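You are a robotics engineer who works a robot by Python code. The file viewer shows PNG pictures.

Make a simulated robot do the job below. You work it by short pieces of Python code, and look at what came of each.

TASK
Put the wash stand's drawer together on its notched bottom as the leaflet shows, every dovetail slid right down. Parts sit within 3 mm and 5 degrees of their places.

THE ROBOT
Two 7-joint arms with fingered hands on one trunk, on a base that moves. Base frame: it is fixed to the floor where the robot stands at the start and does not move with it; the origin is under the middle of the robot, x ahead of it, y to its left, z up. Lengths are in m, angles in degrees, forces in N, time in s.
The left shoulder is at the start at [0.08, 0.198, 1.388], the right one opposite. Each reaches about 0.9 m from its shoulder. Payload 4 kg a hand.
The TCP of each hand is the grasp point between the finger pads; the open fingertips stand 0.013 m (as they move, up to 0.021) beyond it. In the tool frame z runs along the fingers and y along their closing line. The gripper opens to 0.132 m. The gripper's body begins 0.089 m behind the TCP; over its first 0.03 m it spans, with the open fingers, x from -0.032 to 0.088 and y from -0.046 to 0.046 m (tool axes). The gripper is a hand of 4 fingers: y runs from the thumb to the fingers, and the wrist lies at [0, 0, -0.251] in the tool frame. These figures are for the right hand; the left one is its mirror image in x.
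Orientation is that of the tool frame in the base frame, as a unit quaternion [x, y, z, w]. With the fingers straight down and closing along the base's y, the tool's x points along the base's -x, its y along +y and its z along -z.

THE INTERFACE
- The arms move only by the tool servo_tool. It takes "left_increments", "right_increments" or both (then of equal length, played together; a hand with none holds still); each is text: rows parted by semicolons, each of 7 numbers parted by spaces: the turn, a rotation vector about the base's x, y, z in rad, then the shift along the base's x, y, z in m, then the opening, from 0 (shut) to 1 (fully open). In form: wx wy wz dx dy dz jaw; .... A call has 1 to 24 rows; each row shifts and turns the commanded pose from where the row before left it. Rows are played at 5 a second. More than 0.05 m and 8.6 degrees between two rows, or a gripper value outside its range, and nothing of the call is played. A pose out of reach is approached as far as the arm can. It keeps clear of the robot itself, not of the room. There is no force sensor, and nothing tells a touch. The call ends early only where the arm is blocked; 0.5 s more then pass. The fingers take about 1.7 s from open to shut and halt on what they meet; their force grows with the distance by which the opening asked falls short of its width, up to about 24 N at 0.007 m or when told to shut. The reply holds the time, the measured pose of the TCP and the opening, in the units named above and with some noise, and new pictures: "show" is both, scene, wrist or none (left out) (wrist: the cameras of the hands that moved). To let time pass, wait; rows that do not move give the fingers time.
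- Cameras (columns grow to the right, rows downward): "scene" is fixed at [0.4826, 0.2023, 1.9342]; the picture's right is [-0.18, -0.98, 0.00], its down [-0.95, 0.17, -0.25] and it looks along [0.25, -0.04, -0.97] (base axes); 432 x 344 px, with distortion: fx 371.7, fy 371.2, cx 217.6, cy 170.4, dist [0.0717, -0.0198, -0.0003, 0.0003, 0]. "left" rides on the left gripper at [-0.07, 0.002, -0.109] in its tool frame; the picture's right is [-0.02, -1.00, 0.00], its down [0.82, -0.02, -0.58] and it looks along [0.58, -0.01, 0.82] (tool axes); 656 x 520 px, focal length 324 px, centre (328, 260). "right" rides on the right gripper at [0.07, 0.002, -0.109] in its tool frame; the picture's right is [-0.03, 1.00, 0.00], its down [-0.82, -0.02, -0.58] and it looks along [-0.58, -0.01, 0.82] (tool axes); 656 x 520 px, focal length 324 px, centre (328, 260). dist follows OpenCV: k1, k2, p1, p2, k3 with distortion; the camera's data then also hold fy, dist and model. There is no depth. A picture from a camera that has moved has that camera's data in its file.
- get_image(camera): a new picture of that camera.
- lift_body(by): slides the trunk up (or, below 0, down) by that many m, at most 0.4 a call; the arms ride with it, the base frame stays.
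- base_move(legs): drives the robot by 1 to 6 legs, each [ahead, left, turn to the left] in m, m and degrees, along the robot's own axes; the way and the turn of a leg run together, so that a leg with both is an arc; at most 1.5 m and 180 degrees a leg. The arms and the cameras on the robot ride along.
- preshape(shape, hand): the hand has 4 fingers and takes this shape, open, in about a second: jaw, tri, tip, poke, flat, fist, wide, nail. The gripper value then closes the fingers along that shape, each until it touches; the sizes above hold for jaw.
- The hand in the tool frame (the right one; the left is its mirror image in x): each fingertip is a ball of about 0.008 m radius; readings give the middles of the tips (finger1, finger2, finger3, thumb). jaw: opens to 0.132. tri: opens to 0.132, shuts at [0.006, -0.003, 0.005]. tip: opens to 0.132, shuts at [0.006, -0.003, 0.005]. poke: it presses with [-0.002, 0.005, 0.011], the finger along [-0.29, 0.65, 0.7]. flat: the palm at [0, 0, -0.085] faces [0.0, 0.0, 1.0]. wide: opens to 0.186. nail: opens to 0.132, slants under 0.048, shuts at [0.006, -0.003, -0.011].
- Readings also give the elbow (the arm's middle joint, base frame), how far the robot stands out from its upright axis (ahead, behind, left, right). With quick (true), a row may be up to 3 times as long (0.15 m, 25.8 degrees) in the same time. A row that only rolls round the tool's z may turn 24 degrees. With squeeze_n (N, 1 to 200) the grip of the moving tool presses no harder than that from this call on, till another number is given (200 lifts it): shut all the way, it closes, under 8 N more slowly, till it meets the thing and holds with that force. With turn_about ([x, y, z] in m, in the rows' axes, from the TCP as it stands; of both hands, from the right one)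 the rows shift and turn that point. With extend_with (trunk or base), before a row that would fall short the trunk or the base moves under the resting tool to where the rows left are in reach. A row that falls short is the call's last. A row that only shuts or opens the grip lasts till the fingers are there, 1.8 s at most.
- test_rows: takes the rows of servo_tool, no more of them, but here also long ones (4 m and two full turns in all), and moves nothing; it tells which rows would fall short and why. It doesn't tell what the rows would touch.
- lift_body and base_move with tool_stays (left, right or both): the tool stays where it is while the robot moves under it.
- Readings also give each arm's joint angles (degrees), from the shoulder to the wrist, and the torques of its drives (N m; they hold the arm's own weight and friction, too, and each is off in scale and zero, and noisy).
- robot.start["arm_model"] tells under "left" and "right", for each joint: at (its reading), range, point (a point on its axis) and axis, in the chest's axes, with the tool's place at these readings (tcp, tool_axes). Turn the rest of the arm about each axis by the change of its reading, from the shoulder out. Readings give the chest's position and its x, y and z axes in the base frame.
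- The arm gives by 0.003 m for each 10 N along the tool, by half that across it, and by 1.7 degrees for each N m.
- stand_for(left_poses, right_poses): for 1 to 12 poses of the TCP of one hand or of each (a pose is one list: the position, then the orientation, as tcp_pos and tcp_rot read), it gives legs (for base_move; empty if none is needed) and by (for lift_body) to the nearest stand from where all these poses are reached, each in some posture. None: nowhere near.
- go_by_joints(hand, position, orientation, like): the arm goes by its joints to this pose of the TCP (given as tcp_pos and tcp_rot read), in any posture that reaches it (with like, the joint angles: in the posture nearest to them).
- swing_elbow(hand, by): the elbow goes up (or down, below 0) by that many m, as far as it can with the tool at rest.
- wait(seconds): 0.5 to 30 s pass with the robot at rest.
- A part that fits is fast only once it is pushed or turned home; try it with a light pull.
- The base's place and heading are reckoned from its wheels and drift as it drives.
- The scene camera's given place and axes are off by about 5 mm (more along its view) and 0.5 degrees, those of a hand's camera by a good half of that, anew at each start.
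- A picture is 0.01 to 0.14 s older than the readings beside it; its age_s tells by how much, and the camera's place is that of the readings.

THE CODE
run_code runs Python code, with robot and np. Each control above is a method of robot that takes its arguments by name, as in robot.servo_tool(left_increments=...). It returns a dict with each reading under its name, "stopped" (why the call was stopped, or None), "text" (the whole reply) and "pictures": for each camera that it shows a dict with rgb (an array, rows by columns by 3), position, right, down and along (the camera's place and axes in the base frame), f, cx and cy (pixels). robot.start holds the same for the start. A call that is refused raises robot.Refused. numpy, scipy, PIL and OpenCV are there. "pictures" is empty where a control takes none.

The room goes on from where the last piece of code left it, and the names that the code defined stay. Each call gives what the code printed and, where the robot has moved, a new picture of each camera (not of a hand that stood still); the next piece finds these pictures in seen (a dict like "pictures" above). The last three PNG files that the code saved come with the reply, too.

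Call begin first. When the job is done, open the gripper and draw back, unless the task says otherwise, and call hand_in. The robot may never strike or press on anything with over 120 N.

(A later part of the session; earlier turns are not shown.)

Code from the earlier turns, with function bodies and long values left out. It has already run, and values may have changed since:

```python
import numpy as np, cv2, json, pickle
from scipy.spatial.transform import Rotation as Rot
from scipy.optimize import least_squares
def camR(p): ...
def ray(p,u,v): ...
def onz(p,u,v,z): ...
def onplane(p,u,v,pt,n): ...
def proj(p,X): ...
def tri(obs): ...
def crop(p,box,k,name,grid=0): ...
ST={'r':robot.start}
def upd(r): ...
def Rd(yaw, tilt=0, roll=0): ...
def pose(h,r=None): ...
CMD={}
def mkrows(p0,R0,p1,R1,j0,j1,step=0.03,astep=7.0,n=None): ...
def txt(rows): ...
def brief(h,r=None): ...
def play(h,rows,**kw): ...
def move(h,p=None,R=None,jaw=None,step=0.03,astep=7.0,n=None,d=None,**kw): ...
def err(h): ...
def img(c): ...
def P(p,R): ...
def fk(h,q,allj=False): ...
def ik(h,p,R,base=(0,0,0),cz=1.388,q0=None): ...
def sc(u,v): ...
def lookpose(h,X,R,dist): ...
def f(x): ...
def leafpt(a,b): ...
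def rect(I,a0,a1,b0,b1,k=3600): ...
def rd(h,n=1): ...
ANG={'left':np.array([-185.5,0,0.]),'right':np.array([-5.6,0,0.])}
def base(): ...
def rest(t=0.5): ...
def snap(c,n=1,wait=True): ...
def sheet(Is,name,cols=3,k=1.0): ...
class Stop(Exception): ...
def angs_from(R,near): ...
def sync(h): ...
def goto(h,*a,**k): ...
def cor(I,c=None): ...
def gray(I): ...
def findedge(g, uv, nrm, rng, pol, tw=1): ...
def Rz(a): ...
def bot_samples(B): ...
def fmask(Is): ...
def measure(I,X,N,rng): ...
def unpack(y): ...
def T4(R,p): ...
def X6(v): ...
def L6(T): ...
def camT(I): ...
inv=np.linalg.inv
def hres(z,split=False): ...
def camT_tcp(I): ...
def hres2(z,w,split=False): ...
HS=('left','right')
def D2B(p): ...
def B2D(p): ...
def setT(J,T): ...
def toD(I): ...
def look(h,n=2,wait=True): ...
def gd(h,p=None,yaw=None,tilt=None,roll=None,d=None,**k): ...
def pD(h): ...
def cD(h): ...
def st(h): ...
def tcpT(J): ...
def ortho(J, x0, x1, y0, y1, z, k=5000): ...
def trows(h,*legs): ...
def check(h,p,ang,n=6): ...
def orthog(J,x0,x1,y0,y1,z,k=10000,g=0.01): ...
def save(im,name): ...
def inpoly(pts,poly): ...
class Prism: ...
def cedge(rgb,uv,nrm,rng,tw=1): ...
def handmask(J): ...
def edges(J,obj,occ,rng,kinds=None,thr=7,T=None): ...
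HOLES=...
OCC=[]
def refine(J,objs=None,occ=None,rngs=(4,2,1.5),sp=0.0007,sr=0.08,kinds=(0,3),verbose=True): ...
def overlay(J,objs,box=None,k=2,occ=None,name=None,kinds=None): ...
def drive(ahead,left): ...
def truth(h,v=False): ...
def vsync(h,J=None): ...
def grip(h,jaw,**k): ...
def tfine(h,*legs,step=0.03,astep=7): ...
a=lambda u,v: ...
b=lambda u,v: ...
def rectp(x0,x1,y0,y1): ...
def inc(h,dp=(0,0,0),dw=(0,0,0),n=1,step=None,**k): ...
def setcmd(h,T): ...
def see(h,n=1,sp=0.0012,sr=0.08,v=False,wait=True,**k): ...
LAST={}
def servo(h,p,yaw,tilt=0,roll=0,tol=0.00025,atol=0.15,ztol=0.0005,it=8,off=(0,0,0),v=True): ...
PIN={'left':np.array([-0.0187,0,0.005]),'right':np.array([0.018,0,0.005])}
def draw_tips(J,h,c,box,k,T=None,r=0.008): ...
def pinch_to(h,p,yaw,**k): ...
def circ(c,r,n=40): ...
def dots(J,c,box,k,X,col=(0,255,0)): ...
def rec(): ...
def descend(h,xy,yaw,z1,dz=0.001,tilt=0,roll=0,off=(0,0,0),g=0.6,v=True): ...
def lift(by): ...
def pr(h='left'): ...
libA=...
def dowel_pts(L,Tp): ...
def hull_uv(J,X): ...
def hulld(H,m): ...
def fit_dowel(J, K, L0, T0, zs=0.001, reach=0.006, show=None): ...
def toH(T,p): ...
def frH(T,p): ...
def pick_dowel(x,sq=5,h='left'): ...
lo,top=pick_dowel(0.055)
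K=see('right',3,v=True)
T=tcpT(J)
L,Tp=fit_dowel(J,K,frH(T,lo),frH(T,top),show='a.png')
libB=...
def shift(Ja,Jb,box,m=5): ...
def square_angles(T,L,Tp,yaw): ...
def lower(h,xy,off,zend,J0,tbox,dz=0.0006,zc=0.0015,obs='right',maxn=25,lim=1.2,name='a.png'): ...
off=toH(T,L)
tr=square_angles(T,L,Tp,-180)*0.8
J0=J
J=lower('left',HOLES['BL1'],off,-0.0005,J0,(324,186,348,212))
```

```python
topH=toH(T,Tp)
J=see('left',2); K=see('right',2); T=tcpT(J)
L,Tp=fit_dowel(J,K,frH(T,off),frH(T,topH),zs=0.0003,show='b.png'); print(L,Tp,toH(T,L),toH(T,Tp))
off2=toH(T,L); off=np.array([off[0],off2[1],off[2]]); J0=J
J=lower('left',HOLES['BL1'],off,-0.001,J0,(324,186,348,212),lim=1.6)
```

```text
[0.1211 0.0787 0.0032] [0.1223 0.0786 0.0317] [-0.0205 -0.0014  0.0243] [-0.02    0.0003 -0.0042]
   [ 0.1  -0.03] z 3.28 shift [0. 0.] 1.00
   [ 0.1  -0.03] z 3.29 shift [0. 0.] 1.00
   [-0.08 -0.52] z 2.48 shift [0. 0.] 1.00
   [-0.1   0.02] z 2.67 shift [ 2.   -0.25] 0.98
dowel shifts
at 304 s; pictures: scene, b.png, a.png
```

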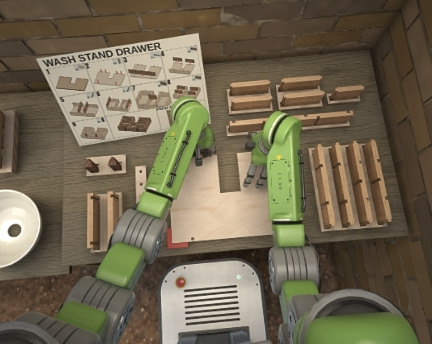

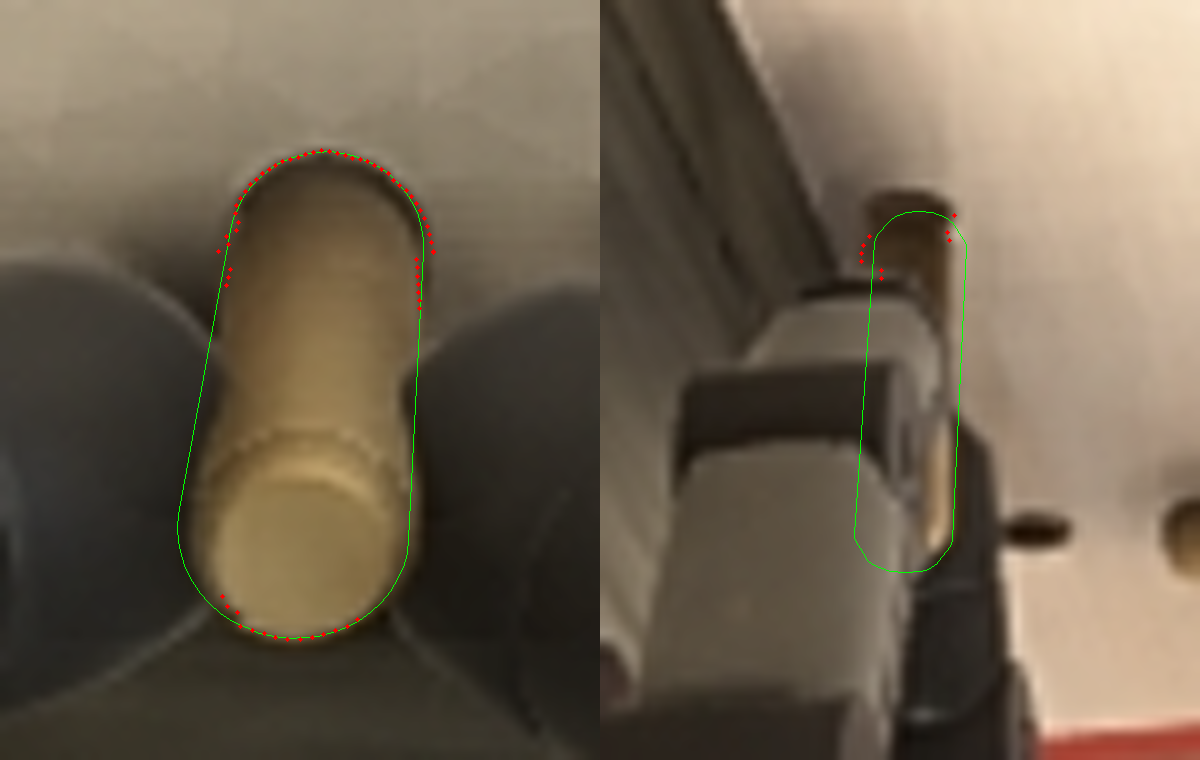

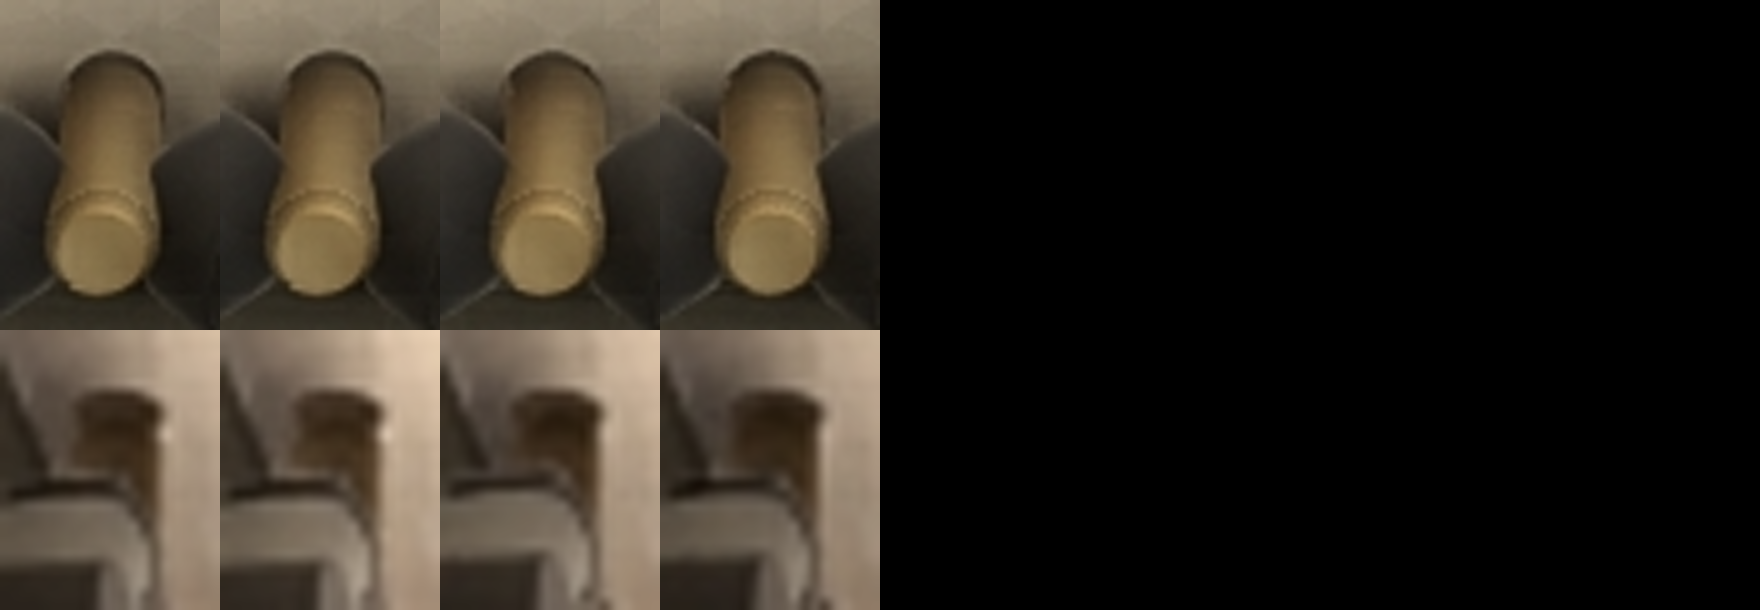

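```python
J0=J
J=lower('left',HOLES['BL1'],off,-0.002,J0,(325,186,349,212),lim=2.1,dz=0.0007)
```

```text
[-0.1   0.01] z 2.66 shift [0. 0.] 1.00
   [-0.27 -0.42] z 1.88 shift [0. 0.] 1.00
   [-0.33  0.02] z 1.26 shift [0.   0.25] 0.99
   [-0.31 -0.  ] z 1.24 shift [0.   0.25] 0.99
   [0.63 0.41] z 0.80 shift [-1.5 -0.5] 0.97
   [-0.46 -0.  ] z 0.38 shift [-1.5   0.75] 0.98
   [-0.52  0.4 ] z -0.63 shift [-1.5  1. ] 0.98
   [ 0.38 -0.22] z -0.75 shift [-1.25 -0.5 ] 0.98
   [0.3  0.26] z -1.55 shift [-1.75  0.  ] 0.97
   [0.29 0.26] z -1.54 shift [-1.75  0.  ] 0.97
   [ 0.1  -0.04] z -1.98 shift [-1.5  0.5] 0.97
   [-0.32 -0.16] z -2.42 shift [-1.5   1.25] 0.97
at 315 s; pictures: scene, left, a.png
```

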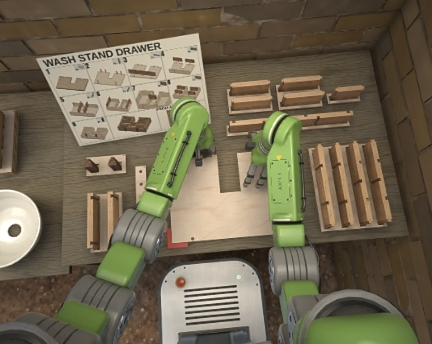

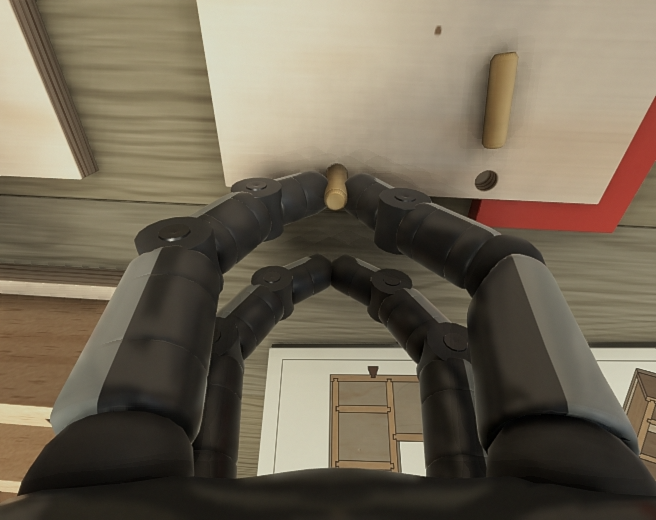

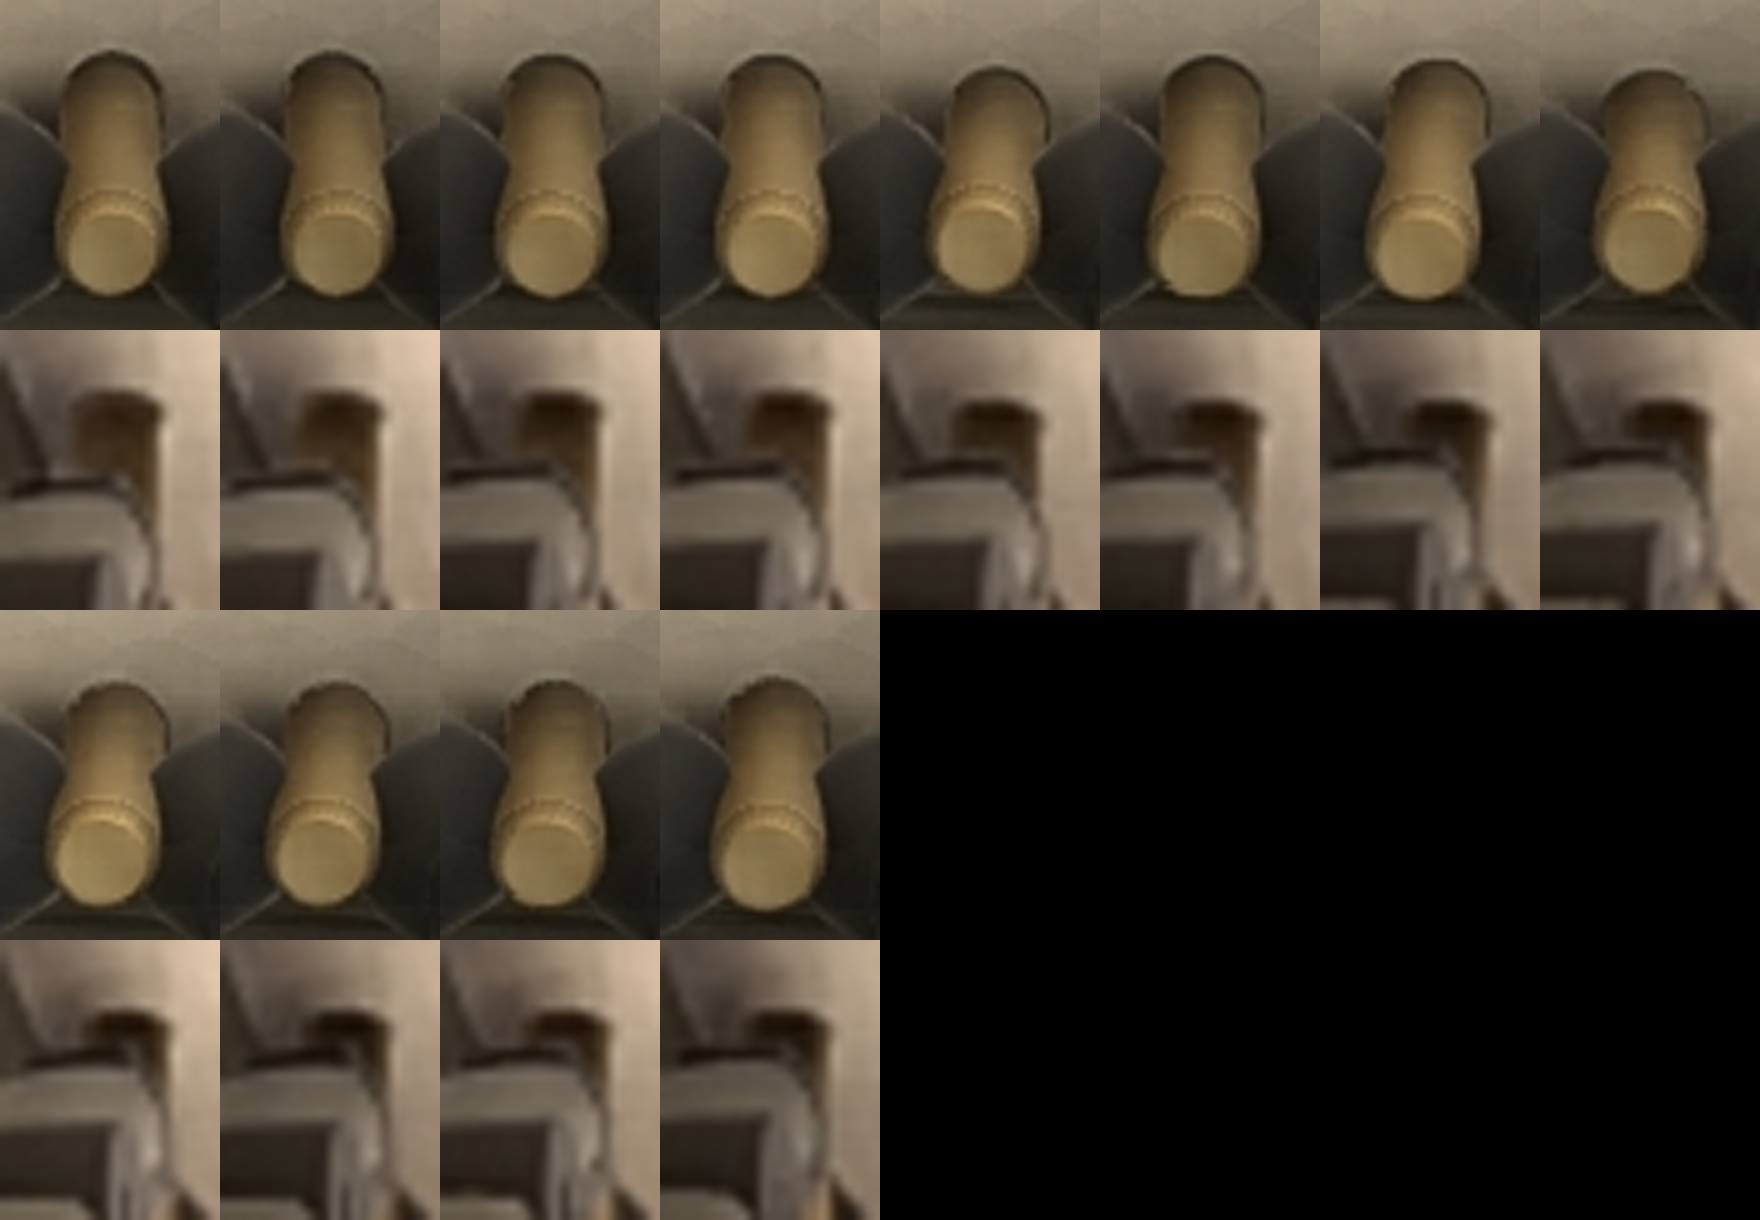

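```python
J0=J
J=lower('left',HOLES['BL1'],off,-0.0075,J0,(324,186,348,212),lim=2.6,dz=0.001,maxn=10)
```

```text
[-0.35 -0.16] z -2.46 shift [0. 0.] 1.00
   [-0.15 -0.05] z -3.08 shift [0. 0.] 0.99
   [-0.75 -0.2 ] z -3.64 shift [0.   0.75] 0.99
   [-0.34  0.36] z -4.02 shift [-0.75  0.  ] 0.98
   [-0.53  0.15] z -5.27 shift [-0.5  0. ] 0.98
   [-0.67  0.1 ] z -6.69 shift [-0.25  0.  ] 0.96
   [0.06 0.01] z -7.53 shift [-0.25 -1.5 ] 0.95
at 322 s; pictures: scene, left, a.png
```

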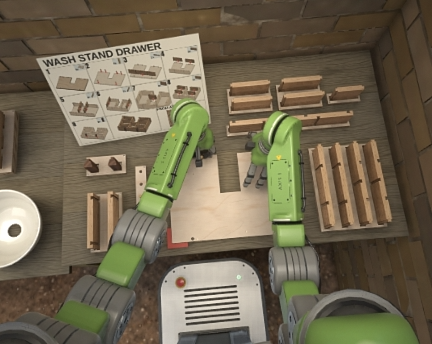

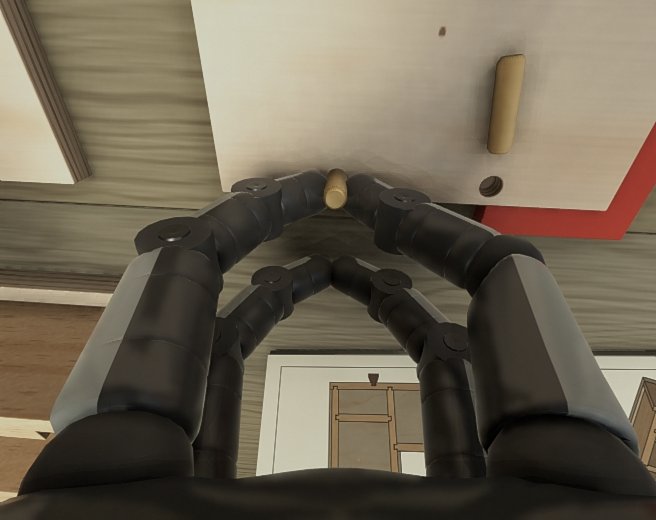

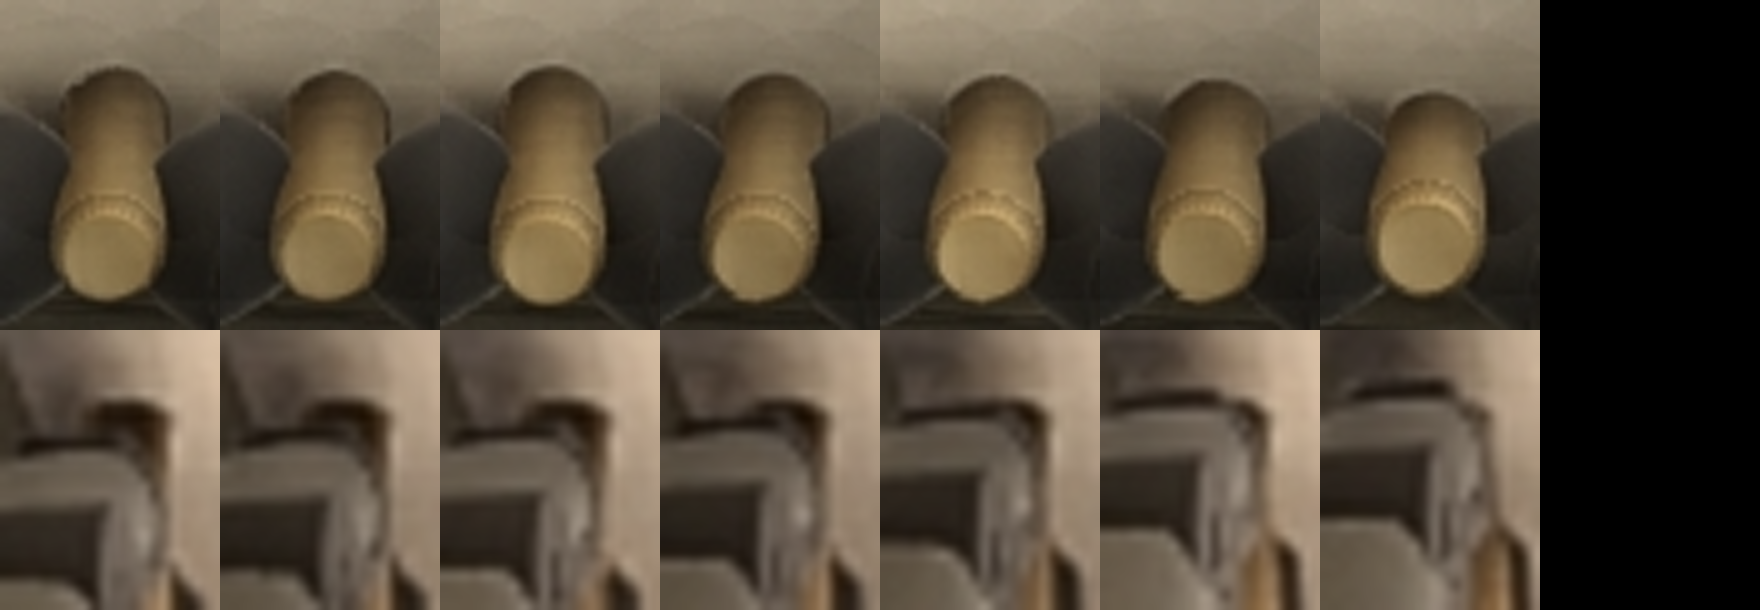

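```python
def dowel_height(Is,xy,name='a.png',h0=0.021):
    L=np.array([*xy,h0-0.0285]); Tp=np.array([*xy,h0]); v=np.array([0,0,0.])
    for I in Is: I['rgbf']=I['rgb'].astype(np.float32)
    def unp(v): return L+[0,0,v[2]],Tp+v
    for rng in (4,2,1.25):
        X,a=dowel_pts(*unp(v)); Ms=[]
        for I in Is:
            H,_=hull_uv(I,X); Hc=np.vstack([H,H[:1]]); s=np.r_[0,np.cumsum(np.linalg.norm(np.diff(Hc,axis=0),axis=1))]
            q=np.arange(0,s[-1],0.8); f=lambda q:np.c_[np.interp(q%s[-1],s,Hc[:,0]),np.interp(q%s[-1],s,Hc[:,1])]
            uv=f(q); t=f(q+0.7)-f(q-0.7); t/=np.linalg.norm(t,axis=1)[:,None]; n=np.c_[t[:,1],-t[:,0]]
            u0,u1=proj(I,[Tp+v-a*0.012,Tp+v]); ok=(uv-u0)@(u1-u0)>0
            off_,sg=cedge(I['rgbf'],uv[ok],n[ok],rng,0); Ms.append((uv[ok]+off_[:,None]*n[ok])[sg>4])
        def f(v):
            X,_=dowel_pts(*unp(v)); r=np.concatenate([hulld(hull_uv(I,X)[0],m) for I,m in zip(Is,Ms)])
            return np.r_[np.sign(r)*np.sqrt(np.log1p((r/0.4)**2)),v[:2]/0.0004]
        v=least_squares(f,v,x_scale=1e-3).x
    X,_=dowel_pts(*unp(v)); cs=[]
    for I,m in zip(Is,Ms):
        u=proj(I,Tp-[0,0,0.01])[0]; box=(int(u[0])-25,int(u[1])-28,int(u[0])+25,int(u[1])+28); c=crop(I,box,8,None)
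        H,_=hull_uv(I,X); cv2.polylines(c,[((H-box[:2]+.5)*8).astype(np.int32)],True,(0,255,0),1); cs.append(c)
    if name: save(np.hstack(cs),name)
    return np.round(np.r_[v[:2],Tp[2]+v[2]]*1000,2)
grip('left',0.2); rest(); inc('left',[0,0,0.03],step=0.008)
J=see('left',2); K=see('right',2); print(dowel_height([J,K],HOLES['BL1']))
```

```text
[-1.59  0.3  23.58]
at 326 s; pictures: scene, left, a.png
```

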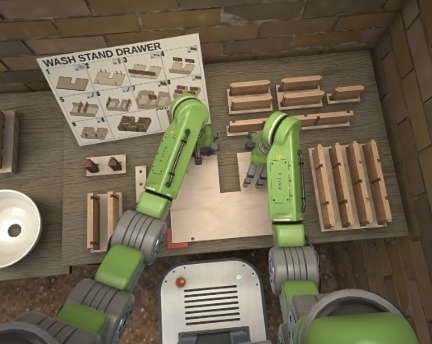

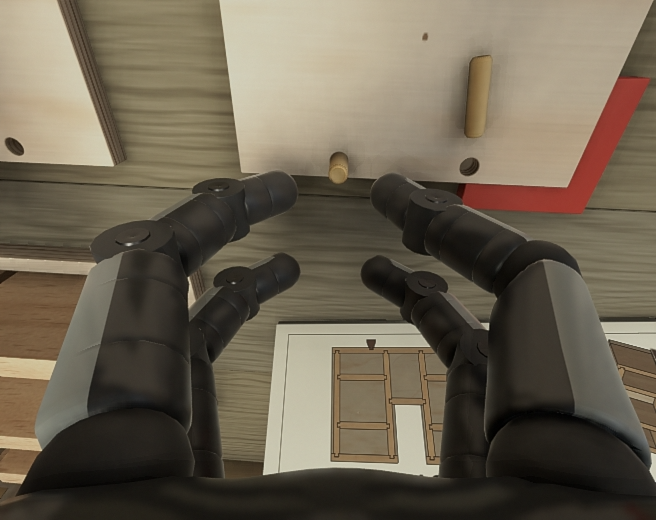

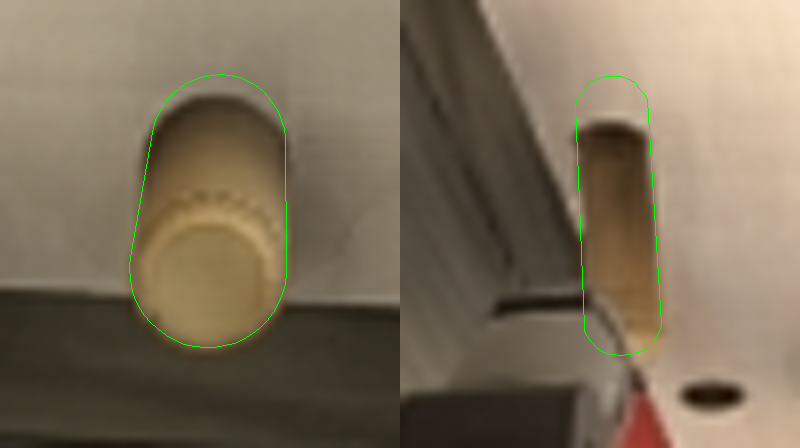

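```python
a=orthog(J,0.07,0.13,0.11,0.17,0.004,k=14000); b=orthog(K,0.07,0.13,0.11,0.17,0.004,k=14000); save(np.hstack([a,b]),'a.png')
```

```text
at 326 s; pictures: a.png
```

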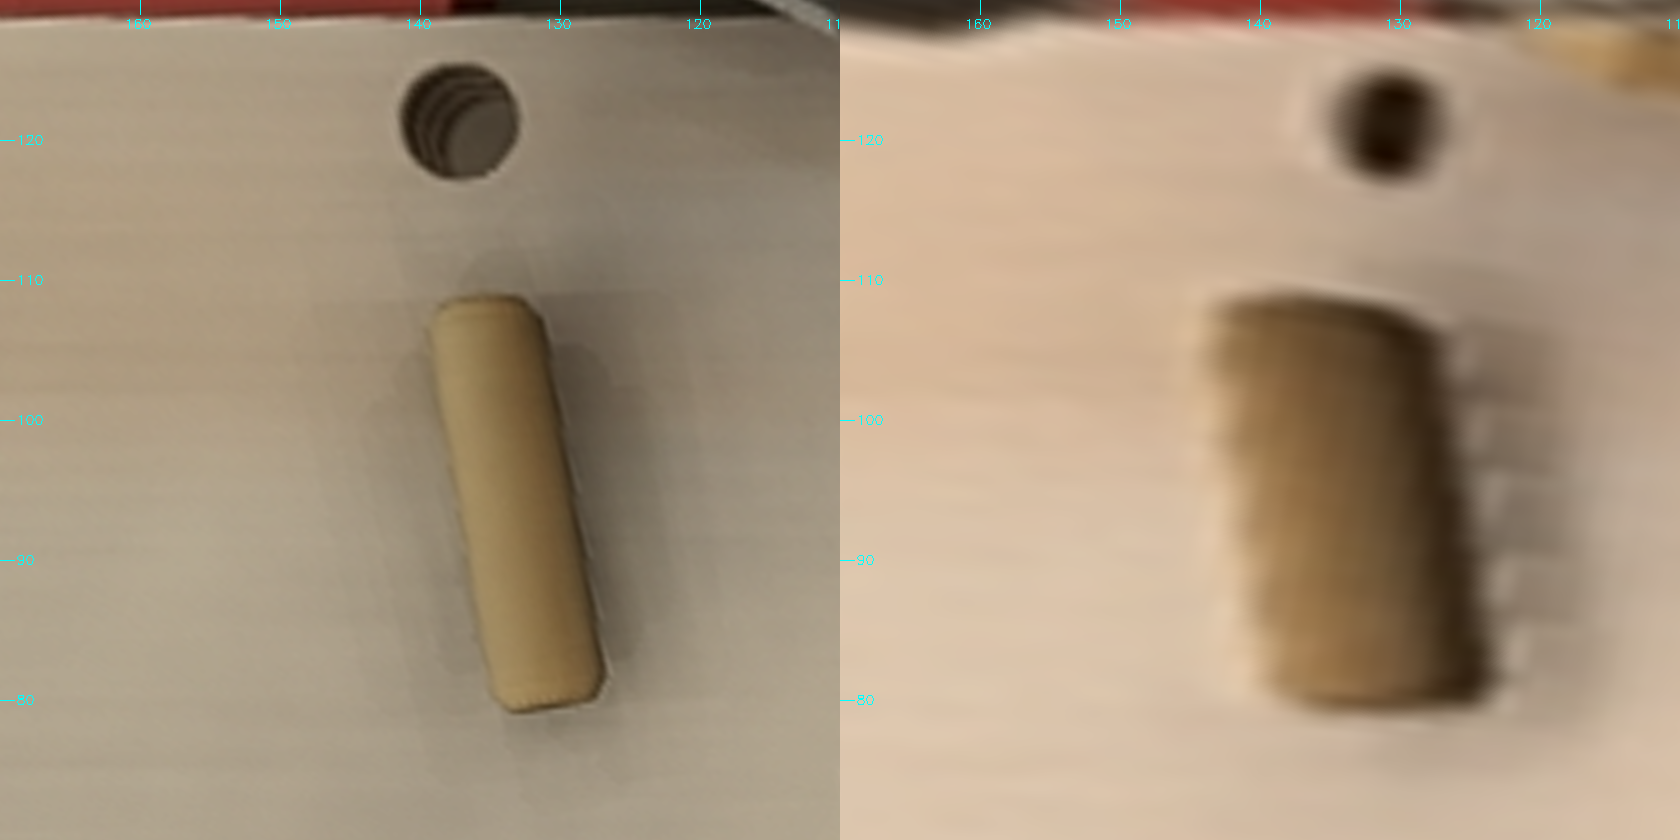

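```python
def press_dowel(xy,h='left',yaw=-180,over=0.006,top=0.024):
    vsync(h); pinch_to(h,[*xy,0.045],yaw); grip(h,0.0,squeeze_n=15); 
    servo(h,[*xy,0.040],yaw,off=PIN[h],tol=0.0005,atol=0.4,ztol=0.0015,it=4,v=False)
    z=frH(tcpT(LAST[h]),PIN[h])[2]; zc=z; tgt=top+0.0078-over
    while zc>tgt+1e-4:
        d=min(0.003,zc-tgt); inc(h,[0,0,-d],n=2); zc-=d; J=see(h); p=frH(tcpT(J),PIN[h])
        print('  cmd %.1f'%(zc*1000),np.round((p-[*xy,0])*1000,1),np.round(np.array(ST['r'][h+'_fingertips'])[[0,3]]*1000,1).tolist(),ST['r'][h+'_joint torques'][1:4])
    inc(h,[0,0,0.028],step=0.008); grip(h,0.2)
press_dowel(np.array(HOLES['BL1'])+[-0.0005,0])
J=see('left',2); K=see('right',2); print(dowel_height([J,K],HOLES['BL1'],h0=0.023))
```

```text
cmd 37.5 [-0.4 -0.  37.1] [[-18.1, 4.3, 5.4], [-18.7, -4.8, 5.8]] [15.17, 10.38, 6.83]
  cmd 34.5 [-0.3 -0.2 33.8] [[-18.1, 4.3, 5.4], [-18.7, -4.8, 5.8]] [15.16, 10.24, 6.72]
  cmd 31.5 [ 0.  -0.1 32.5] [[-18.1, 4.3, 5.4], [-18.7, -4.8, 5.8]] [14.51, 9.41, 5.77]
  cmd 28.5 [ 0.7 -1.  32. ] [[-18.1, 4.3, 5.4], [-18.7, -4.8, 5.8]] [11.87, 7.5, 4.57]
  cmd 25.8 [ 0.7 -0.1 28.6] [[-18.1, 4.3, 5.4], [-18.7, -4.8, 5.8]] [11.53, 7.94, 5.01]
[-1.54  0.74 21.14]
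at 341 s; pictures: scene, left, a.png
```

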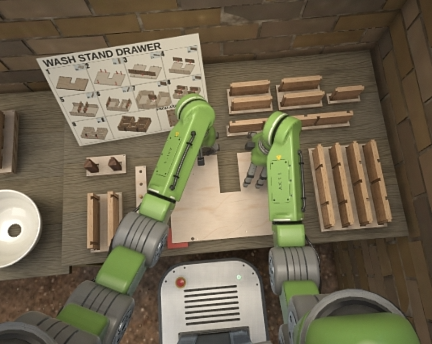

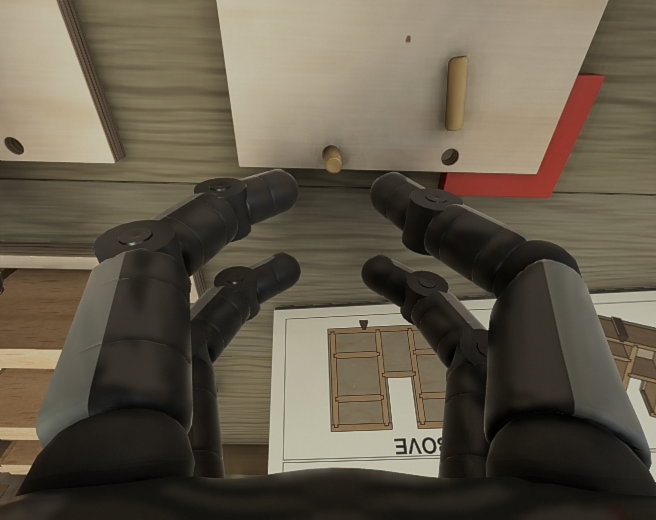

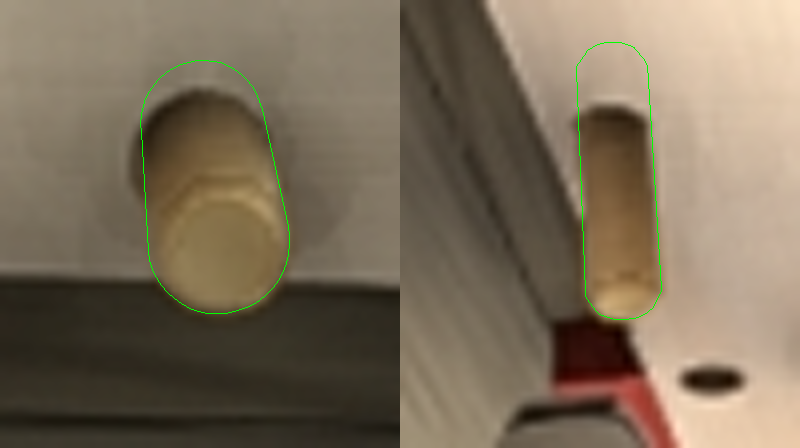

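```python
press_dowel(np.array(HOLES['BL1'])+[-0.0015,0.0003],top=0.021,over=0.010)
J=see('left',2); K=see('right',2); print(dowel_height([J,K],HOLES['BL1'],h0=0.021))
```

```text
cmd 37.0 [-0.4  0.2 37.4] [[-17.9, 5.3, 5.1], [-18.7, -5.0, 5.1]] [15.33, 10.91, 6.78]
  cmd 34.0 [-0.3 -0.2 34.1] [[-17.9, 5.3, 5.1], [-18.7, -5.0, 5.1]] [15.15, 10.89, 6.9]
  cmd 31.0 [-0.1 -0.  31.3] [[-17.9, 5.3, 5.1], [-18.7, -5.0, 5.1]] [15.39, 10.44, 6.77]
  cmd 28.0 [ 0.5 -0.7 29.1] [[-17.9, 5.3, 5.1], [-18.7, -5.0, 5.1]] [14.6, 9.44, 5.85]
  cmd 25.0 [ 1.4 -0.6 28.8] [[-17.9, 5.3, 5.1], [-18.7, -5.0, 5.1]] [12.52, 8.09, 5.03]
  cmd 22.0 [ 1.9 -0.3 27.4] [[-17.9, 5.3, 5.1], [-18.7, -5.0, 5.1]] [11.28, 6.95, 4.19]
  cmd 19.0 [ 2.1 -0.4 26.9] [[-17.9, 5.3, 5.1], [-19.4, -4.1, 5.2]] [9.28, 5.12, 2.79]
  cmd 18.8 [ 2.  -0.8 27. ] [[-17.9, 5.3, 5.1], [-19.4, -4.1, 5.2]] [8.83, 5.33, 2.98]
[-0.13  0.12 19.5 ]
at 358 s; pictures: scene, left, a.png
```

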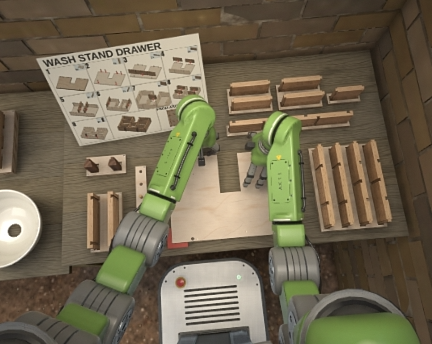

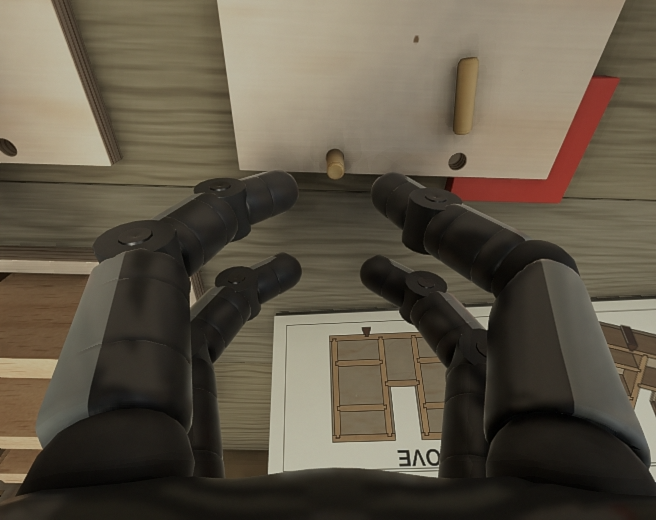

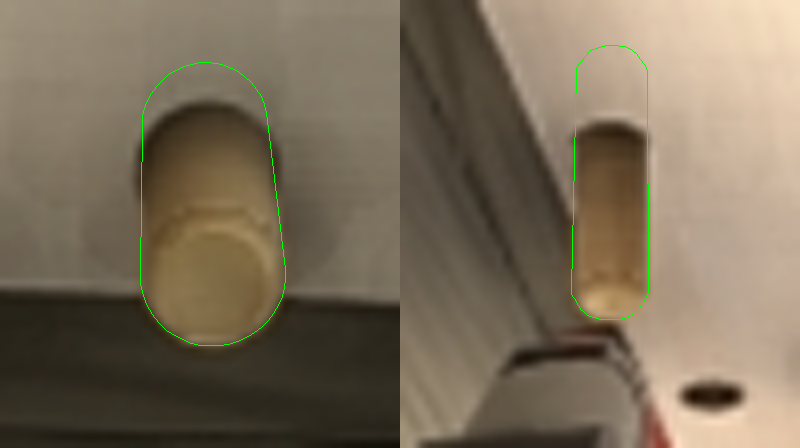

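```python
libC=r'''
def dowel_prism(xy): 
    a=np.arange(8)*np.pi/4; return Prism(np.array(xy)+0.0055*np.c_[np.cos(a),np.sin(a)],0,0.021,vert=False)
def approach_dowel(name,lo,top,h='left',tr=(-1.2,-2.0)):
    xy=HOLES[name]; lo=lo+[-0.001,-0.0006,-0.0023]; top=top+[-0.0017,0.0006,-0.0023]
    gd(h,np.array([*xy,0.045])-Rd(-180,*tr).apply(lo),-180,*tr); vsync(h,see(h,sp=0.002,sr=0.15,rngs=(6,3,1.5),v=True))
    gd(h,np.array([*xy,0.013])-Rd(-180,*tr).apply(lo),-180,*tr,step=0.008)
    J=see(h,2); T=tcpT(J); L,Tp=fit_dowel(J,None,frH(T,lo),frH(T,top),zs=0.0001,show='b.png')
    print('in hand',toH(T,L),toH(T,Tp),'lean',np.round(np.degrees((Tp-L)[:2]/0.0285),1))
    return toH(T,L),J
def enter_dowel(name,off,J0,h='left'):
    xy=HOLES[name]; T=tcpT(J0); u=proj(J0,frH(T,off+[0,0,-0.0285]))[0]; tb=(int(u[0])-13,187,int(u[0])+11,212)
    J=lower(h,xy,off,0.004,J0,tb,lim=3,obs=None,name='a.png')
    sh,_=shift(J0,J,tb); off=off+[0,-sh[0]*0.00037*0.6,0]
    J1=J; J=lower(h,xy,off,-0.0045,J1,tb,lim=2.6,dz=0.0007,obs=None,maxn=26,name='a.png')
    return J,off
'''
exec(libC)
OCC.append(dowel_prism(HOLES['BL1']))
vsync('right'); gd('right',[0.06,-0.12,0.15],40,0,0); gd('right',[0.06,-0.20,0.16],0,0,0)
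vsync('left'); inc('left',[0,0,0.025])
lo,top=pick_dowel(0.015)
off,J0=approach_dowel('FL',lo,top)
```

```text
servo 0 [ 0.35  0.15 -1.83] [ 0.08 -0.16 -0.02] (88, 0.10485289454950705)
   [0.53 0.44] z 20.2
   [0.62 0.66] z 18.8
   [-0.33 -0.11] z 17.3
   [ 0.59 -0.03] z 15.6
   [ 0.59 -0.05] z 15.6
   [0.15 0.41] z 15.6
0.003 [[-0.0182, 0.0105, 0.0049], [0.0179, 0.0069, 0.0048], [0.0184, -0.0047, 0.0046], [-0.0185, -0.0098, 0.0052]]
  refine left n 144 med 0.09 shift [-0.27 -1.36 -1.57] [-0.05  0.05 -0.09]
in hand [-0.0184 -0.0001  0.0247] [-0.0189  0.0014 -0.0038] lean [-0.1 -1.1]
at 382 s; pictures: scene, right, left, g.png, b.png
```

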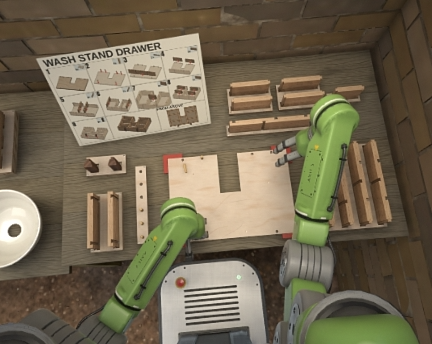

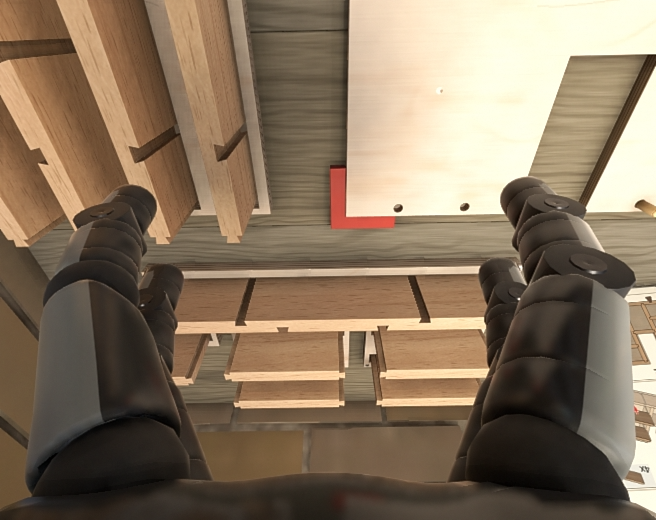

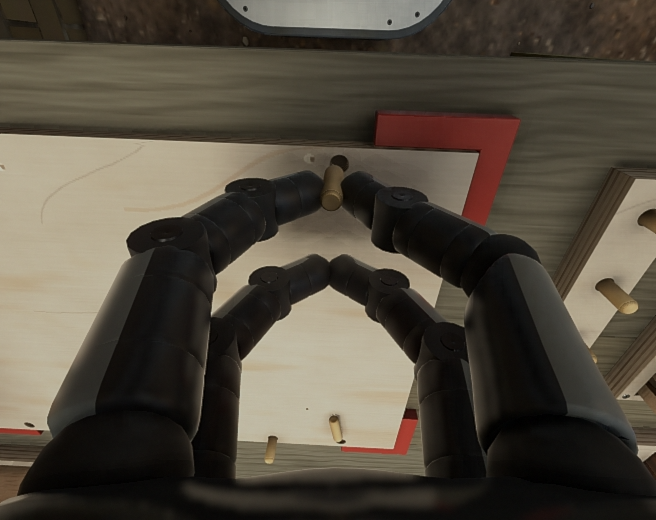

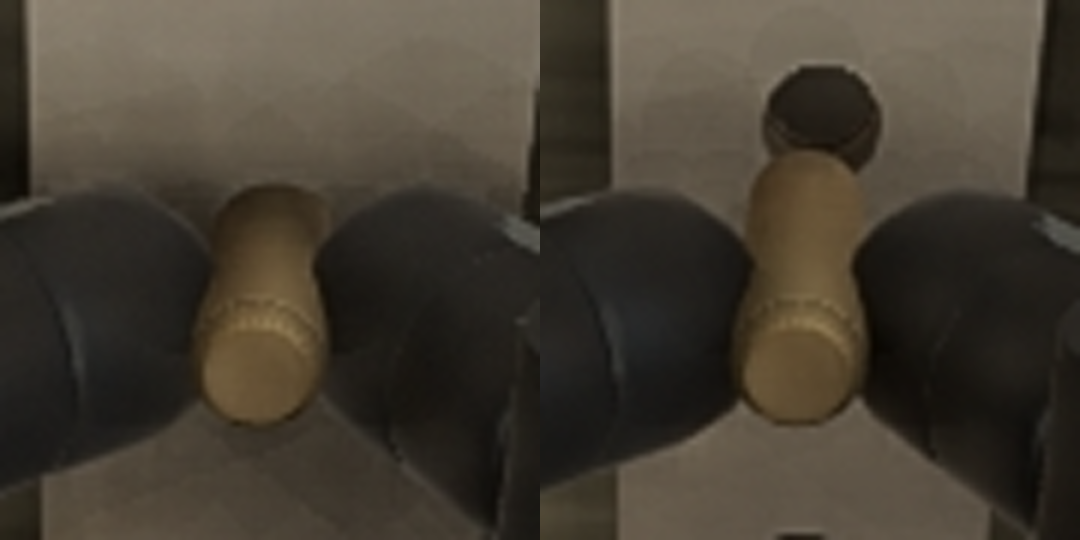

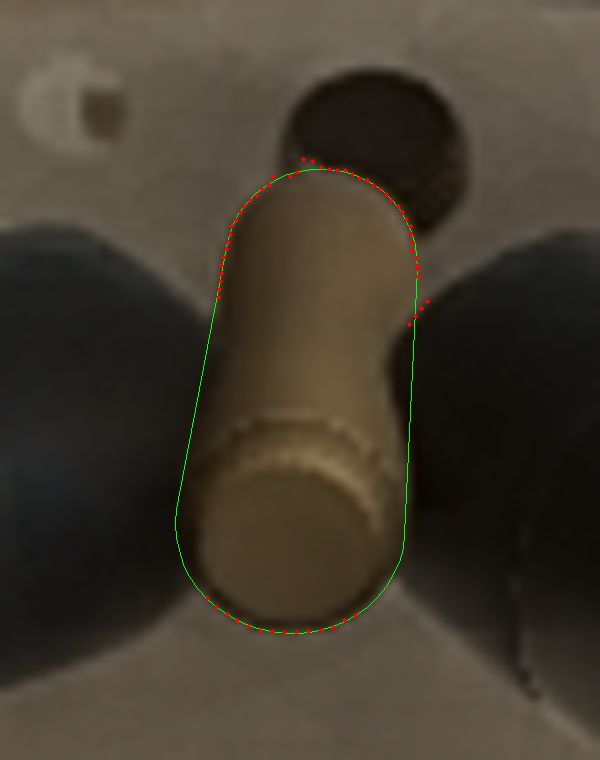

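```python
J,off=enter_dowel('FL',off,J0)
```

```text
[0.14 1.9 ] z 13.07 shift [0. 0.] 1.00
   [0.33 0.65] z 11.75 shift [0. 0.] 1.00
   [ 0.29 -0.22] z 10.17 shift [0. 0.] 1.00
   [-0.48  1.25] z 8.70 shift [0. 0.] 0.99
   [0.49 0.3 ] z 7.27 shift [0. 0.] 0.99
   [-0.42 -0.31] z 5.90 shift [0. 0.] 0.99
   [-0.29  0.08] z 3.50 shift [0. 0.] 0.99
   [-0.28  0.09] z 3.50 shift [0. 0.] 1.00
   [-1.99 -0.9 ] z 2.83 shift [ 1.   -0.25] 0.98
   [ 1.48 -0.15] z 1.83 shift [ 1.   -0.25] 0.97
   [0.25 0.44] z 1.68 shift [ 1.   -0.25] 0.97
   [ 0.24 -0.39] z 2.08 shift [ 1.   -0.25] 0.97
   [ 0.5  -1.66] z 2.95 shift [ 1.   -0.25] 0.97
   [0.5  0.98] z 0.83 shift [ 1.   -0.25] 0.97
   [-0.36  0.75] z 1.05 shift [ 1.   -0.25] 0.97
   [-0.25  0.36] z 0.19 shift [ 0.75 -0.25] 0.96
   [-0.22 -0.27] z -0.96 shift [1.25 0.  ] 0.95
   [-0.23  0.2 ] z -1.78 shift [1. 0.] 0.94
   [-0.31 -0.39] z -2.33 shift [1.25 0.5 ] 0.92
   [-0.26 -0.4 ] z -2.35 shift [1.25 0.25] 0.93
   [-0.32 -0.04] z -2.78 shift [1.  0.5] 0.92
   [-0.35  0.06] z -3.96 shift [0.75 0.5 ] 0.89
   [ 0.16 -0.12] z -4.14 shift [ 0.75 -0.5 ] 0.87
   [ 0.17 -0.5 ] z -4.96 shift [ 1.25 -1.  ] 0.84
dowel shifts
at 406 s; pictures: scene, left, a.png
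```

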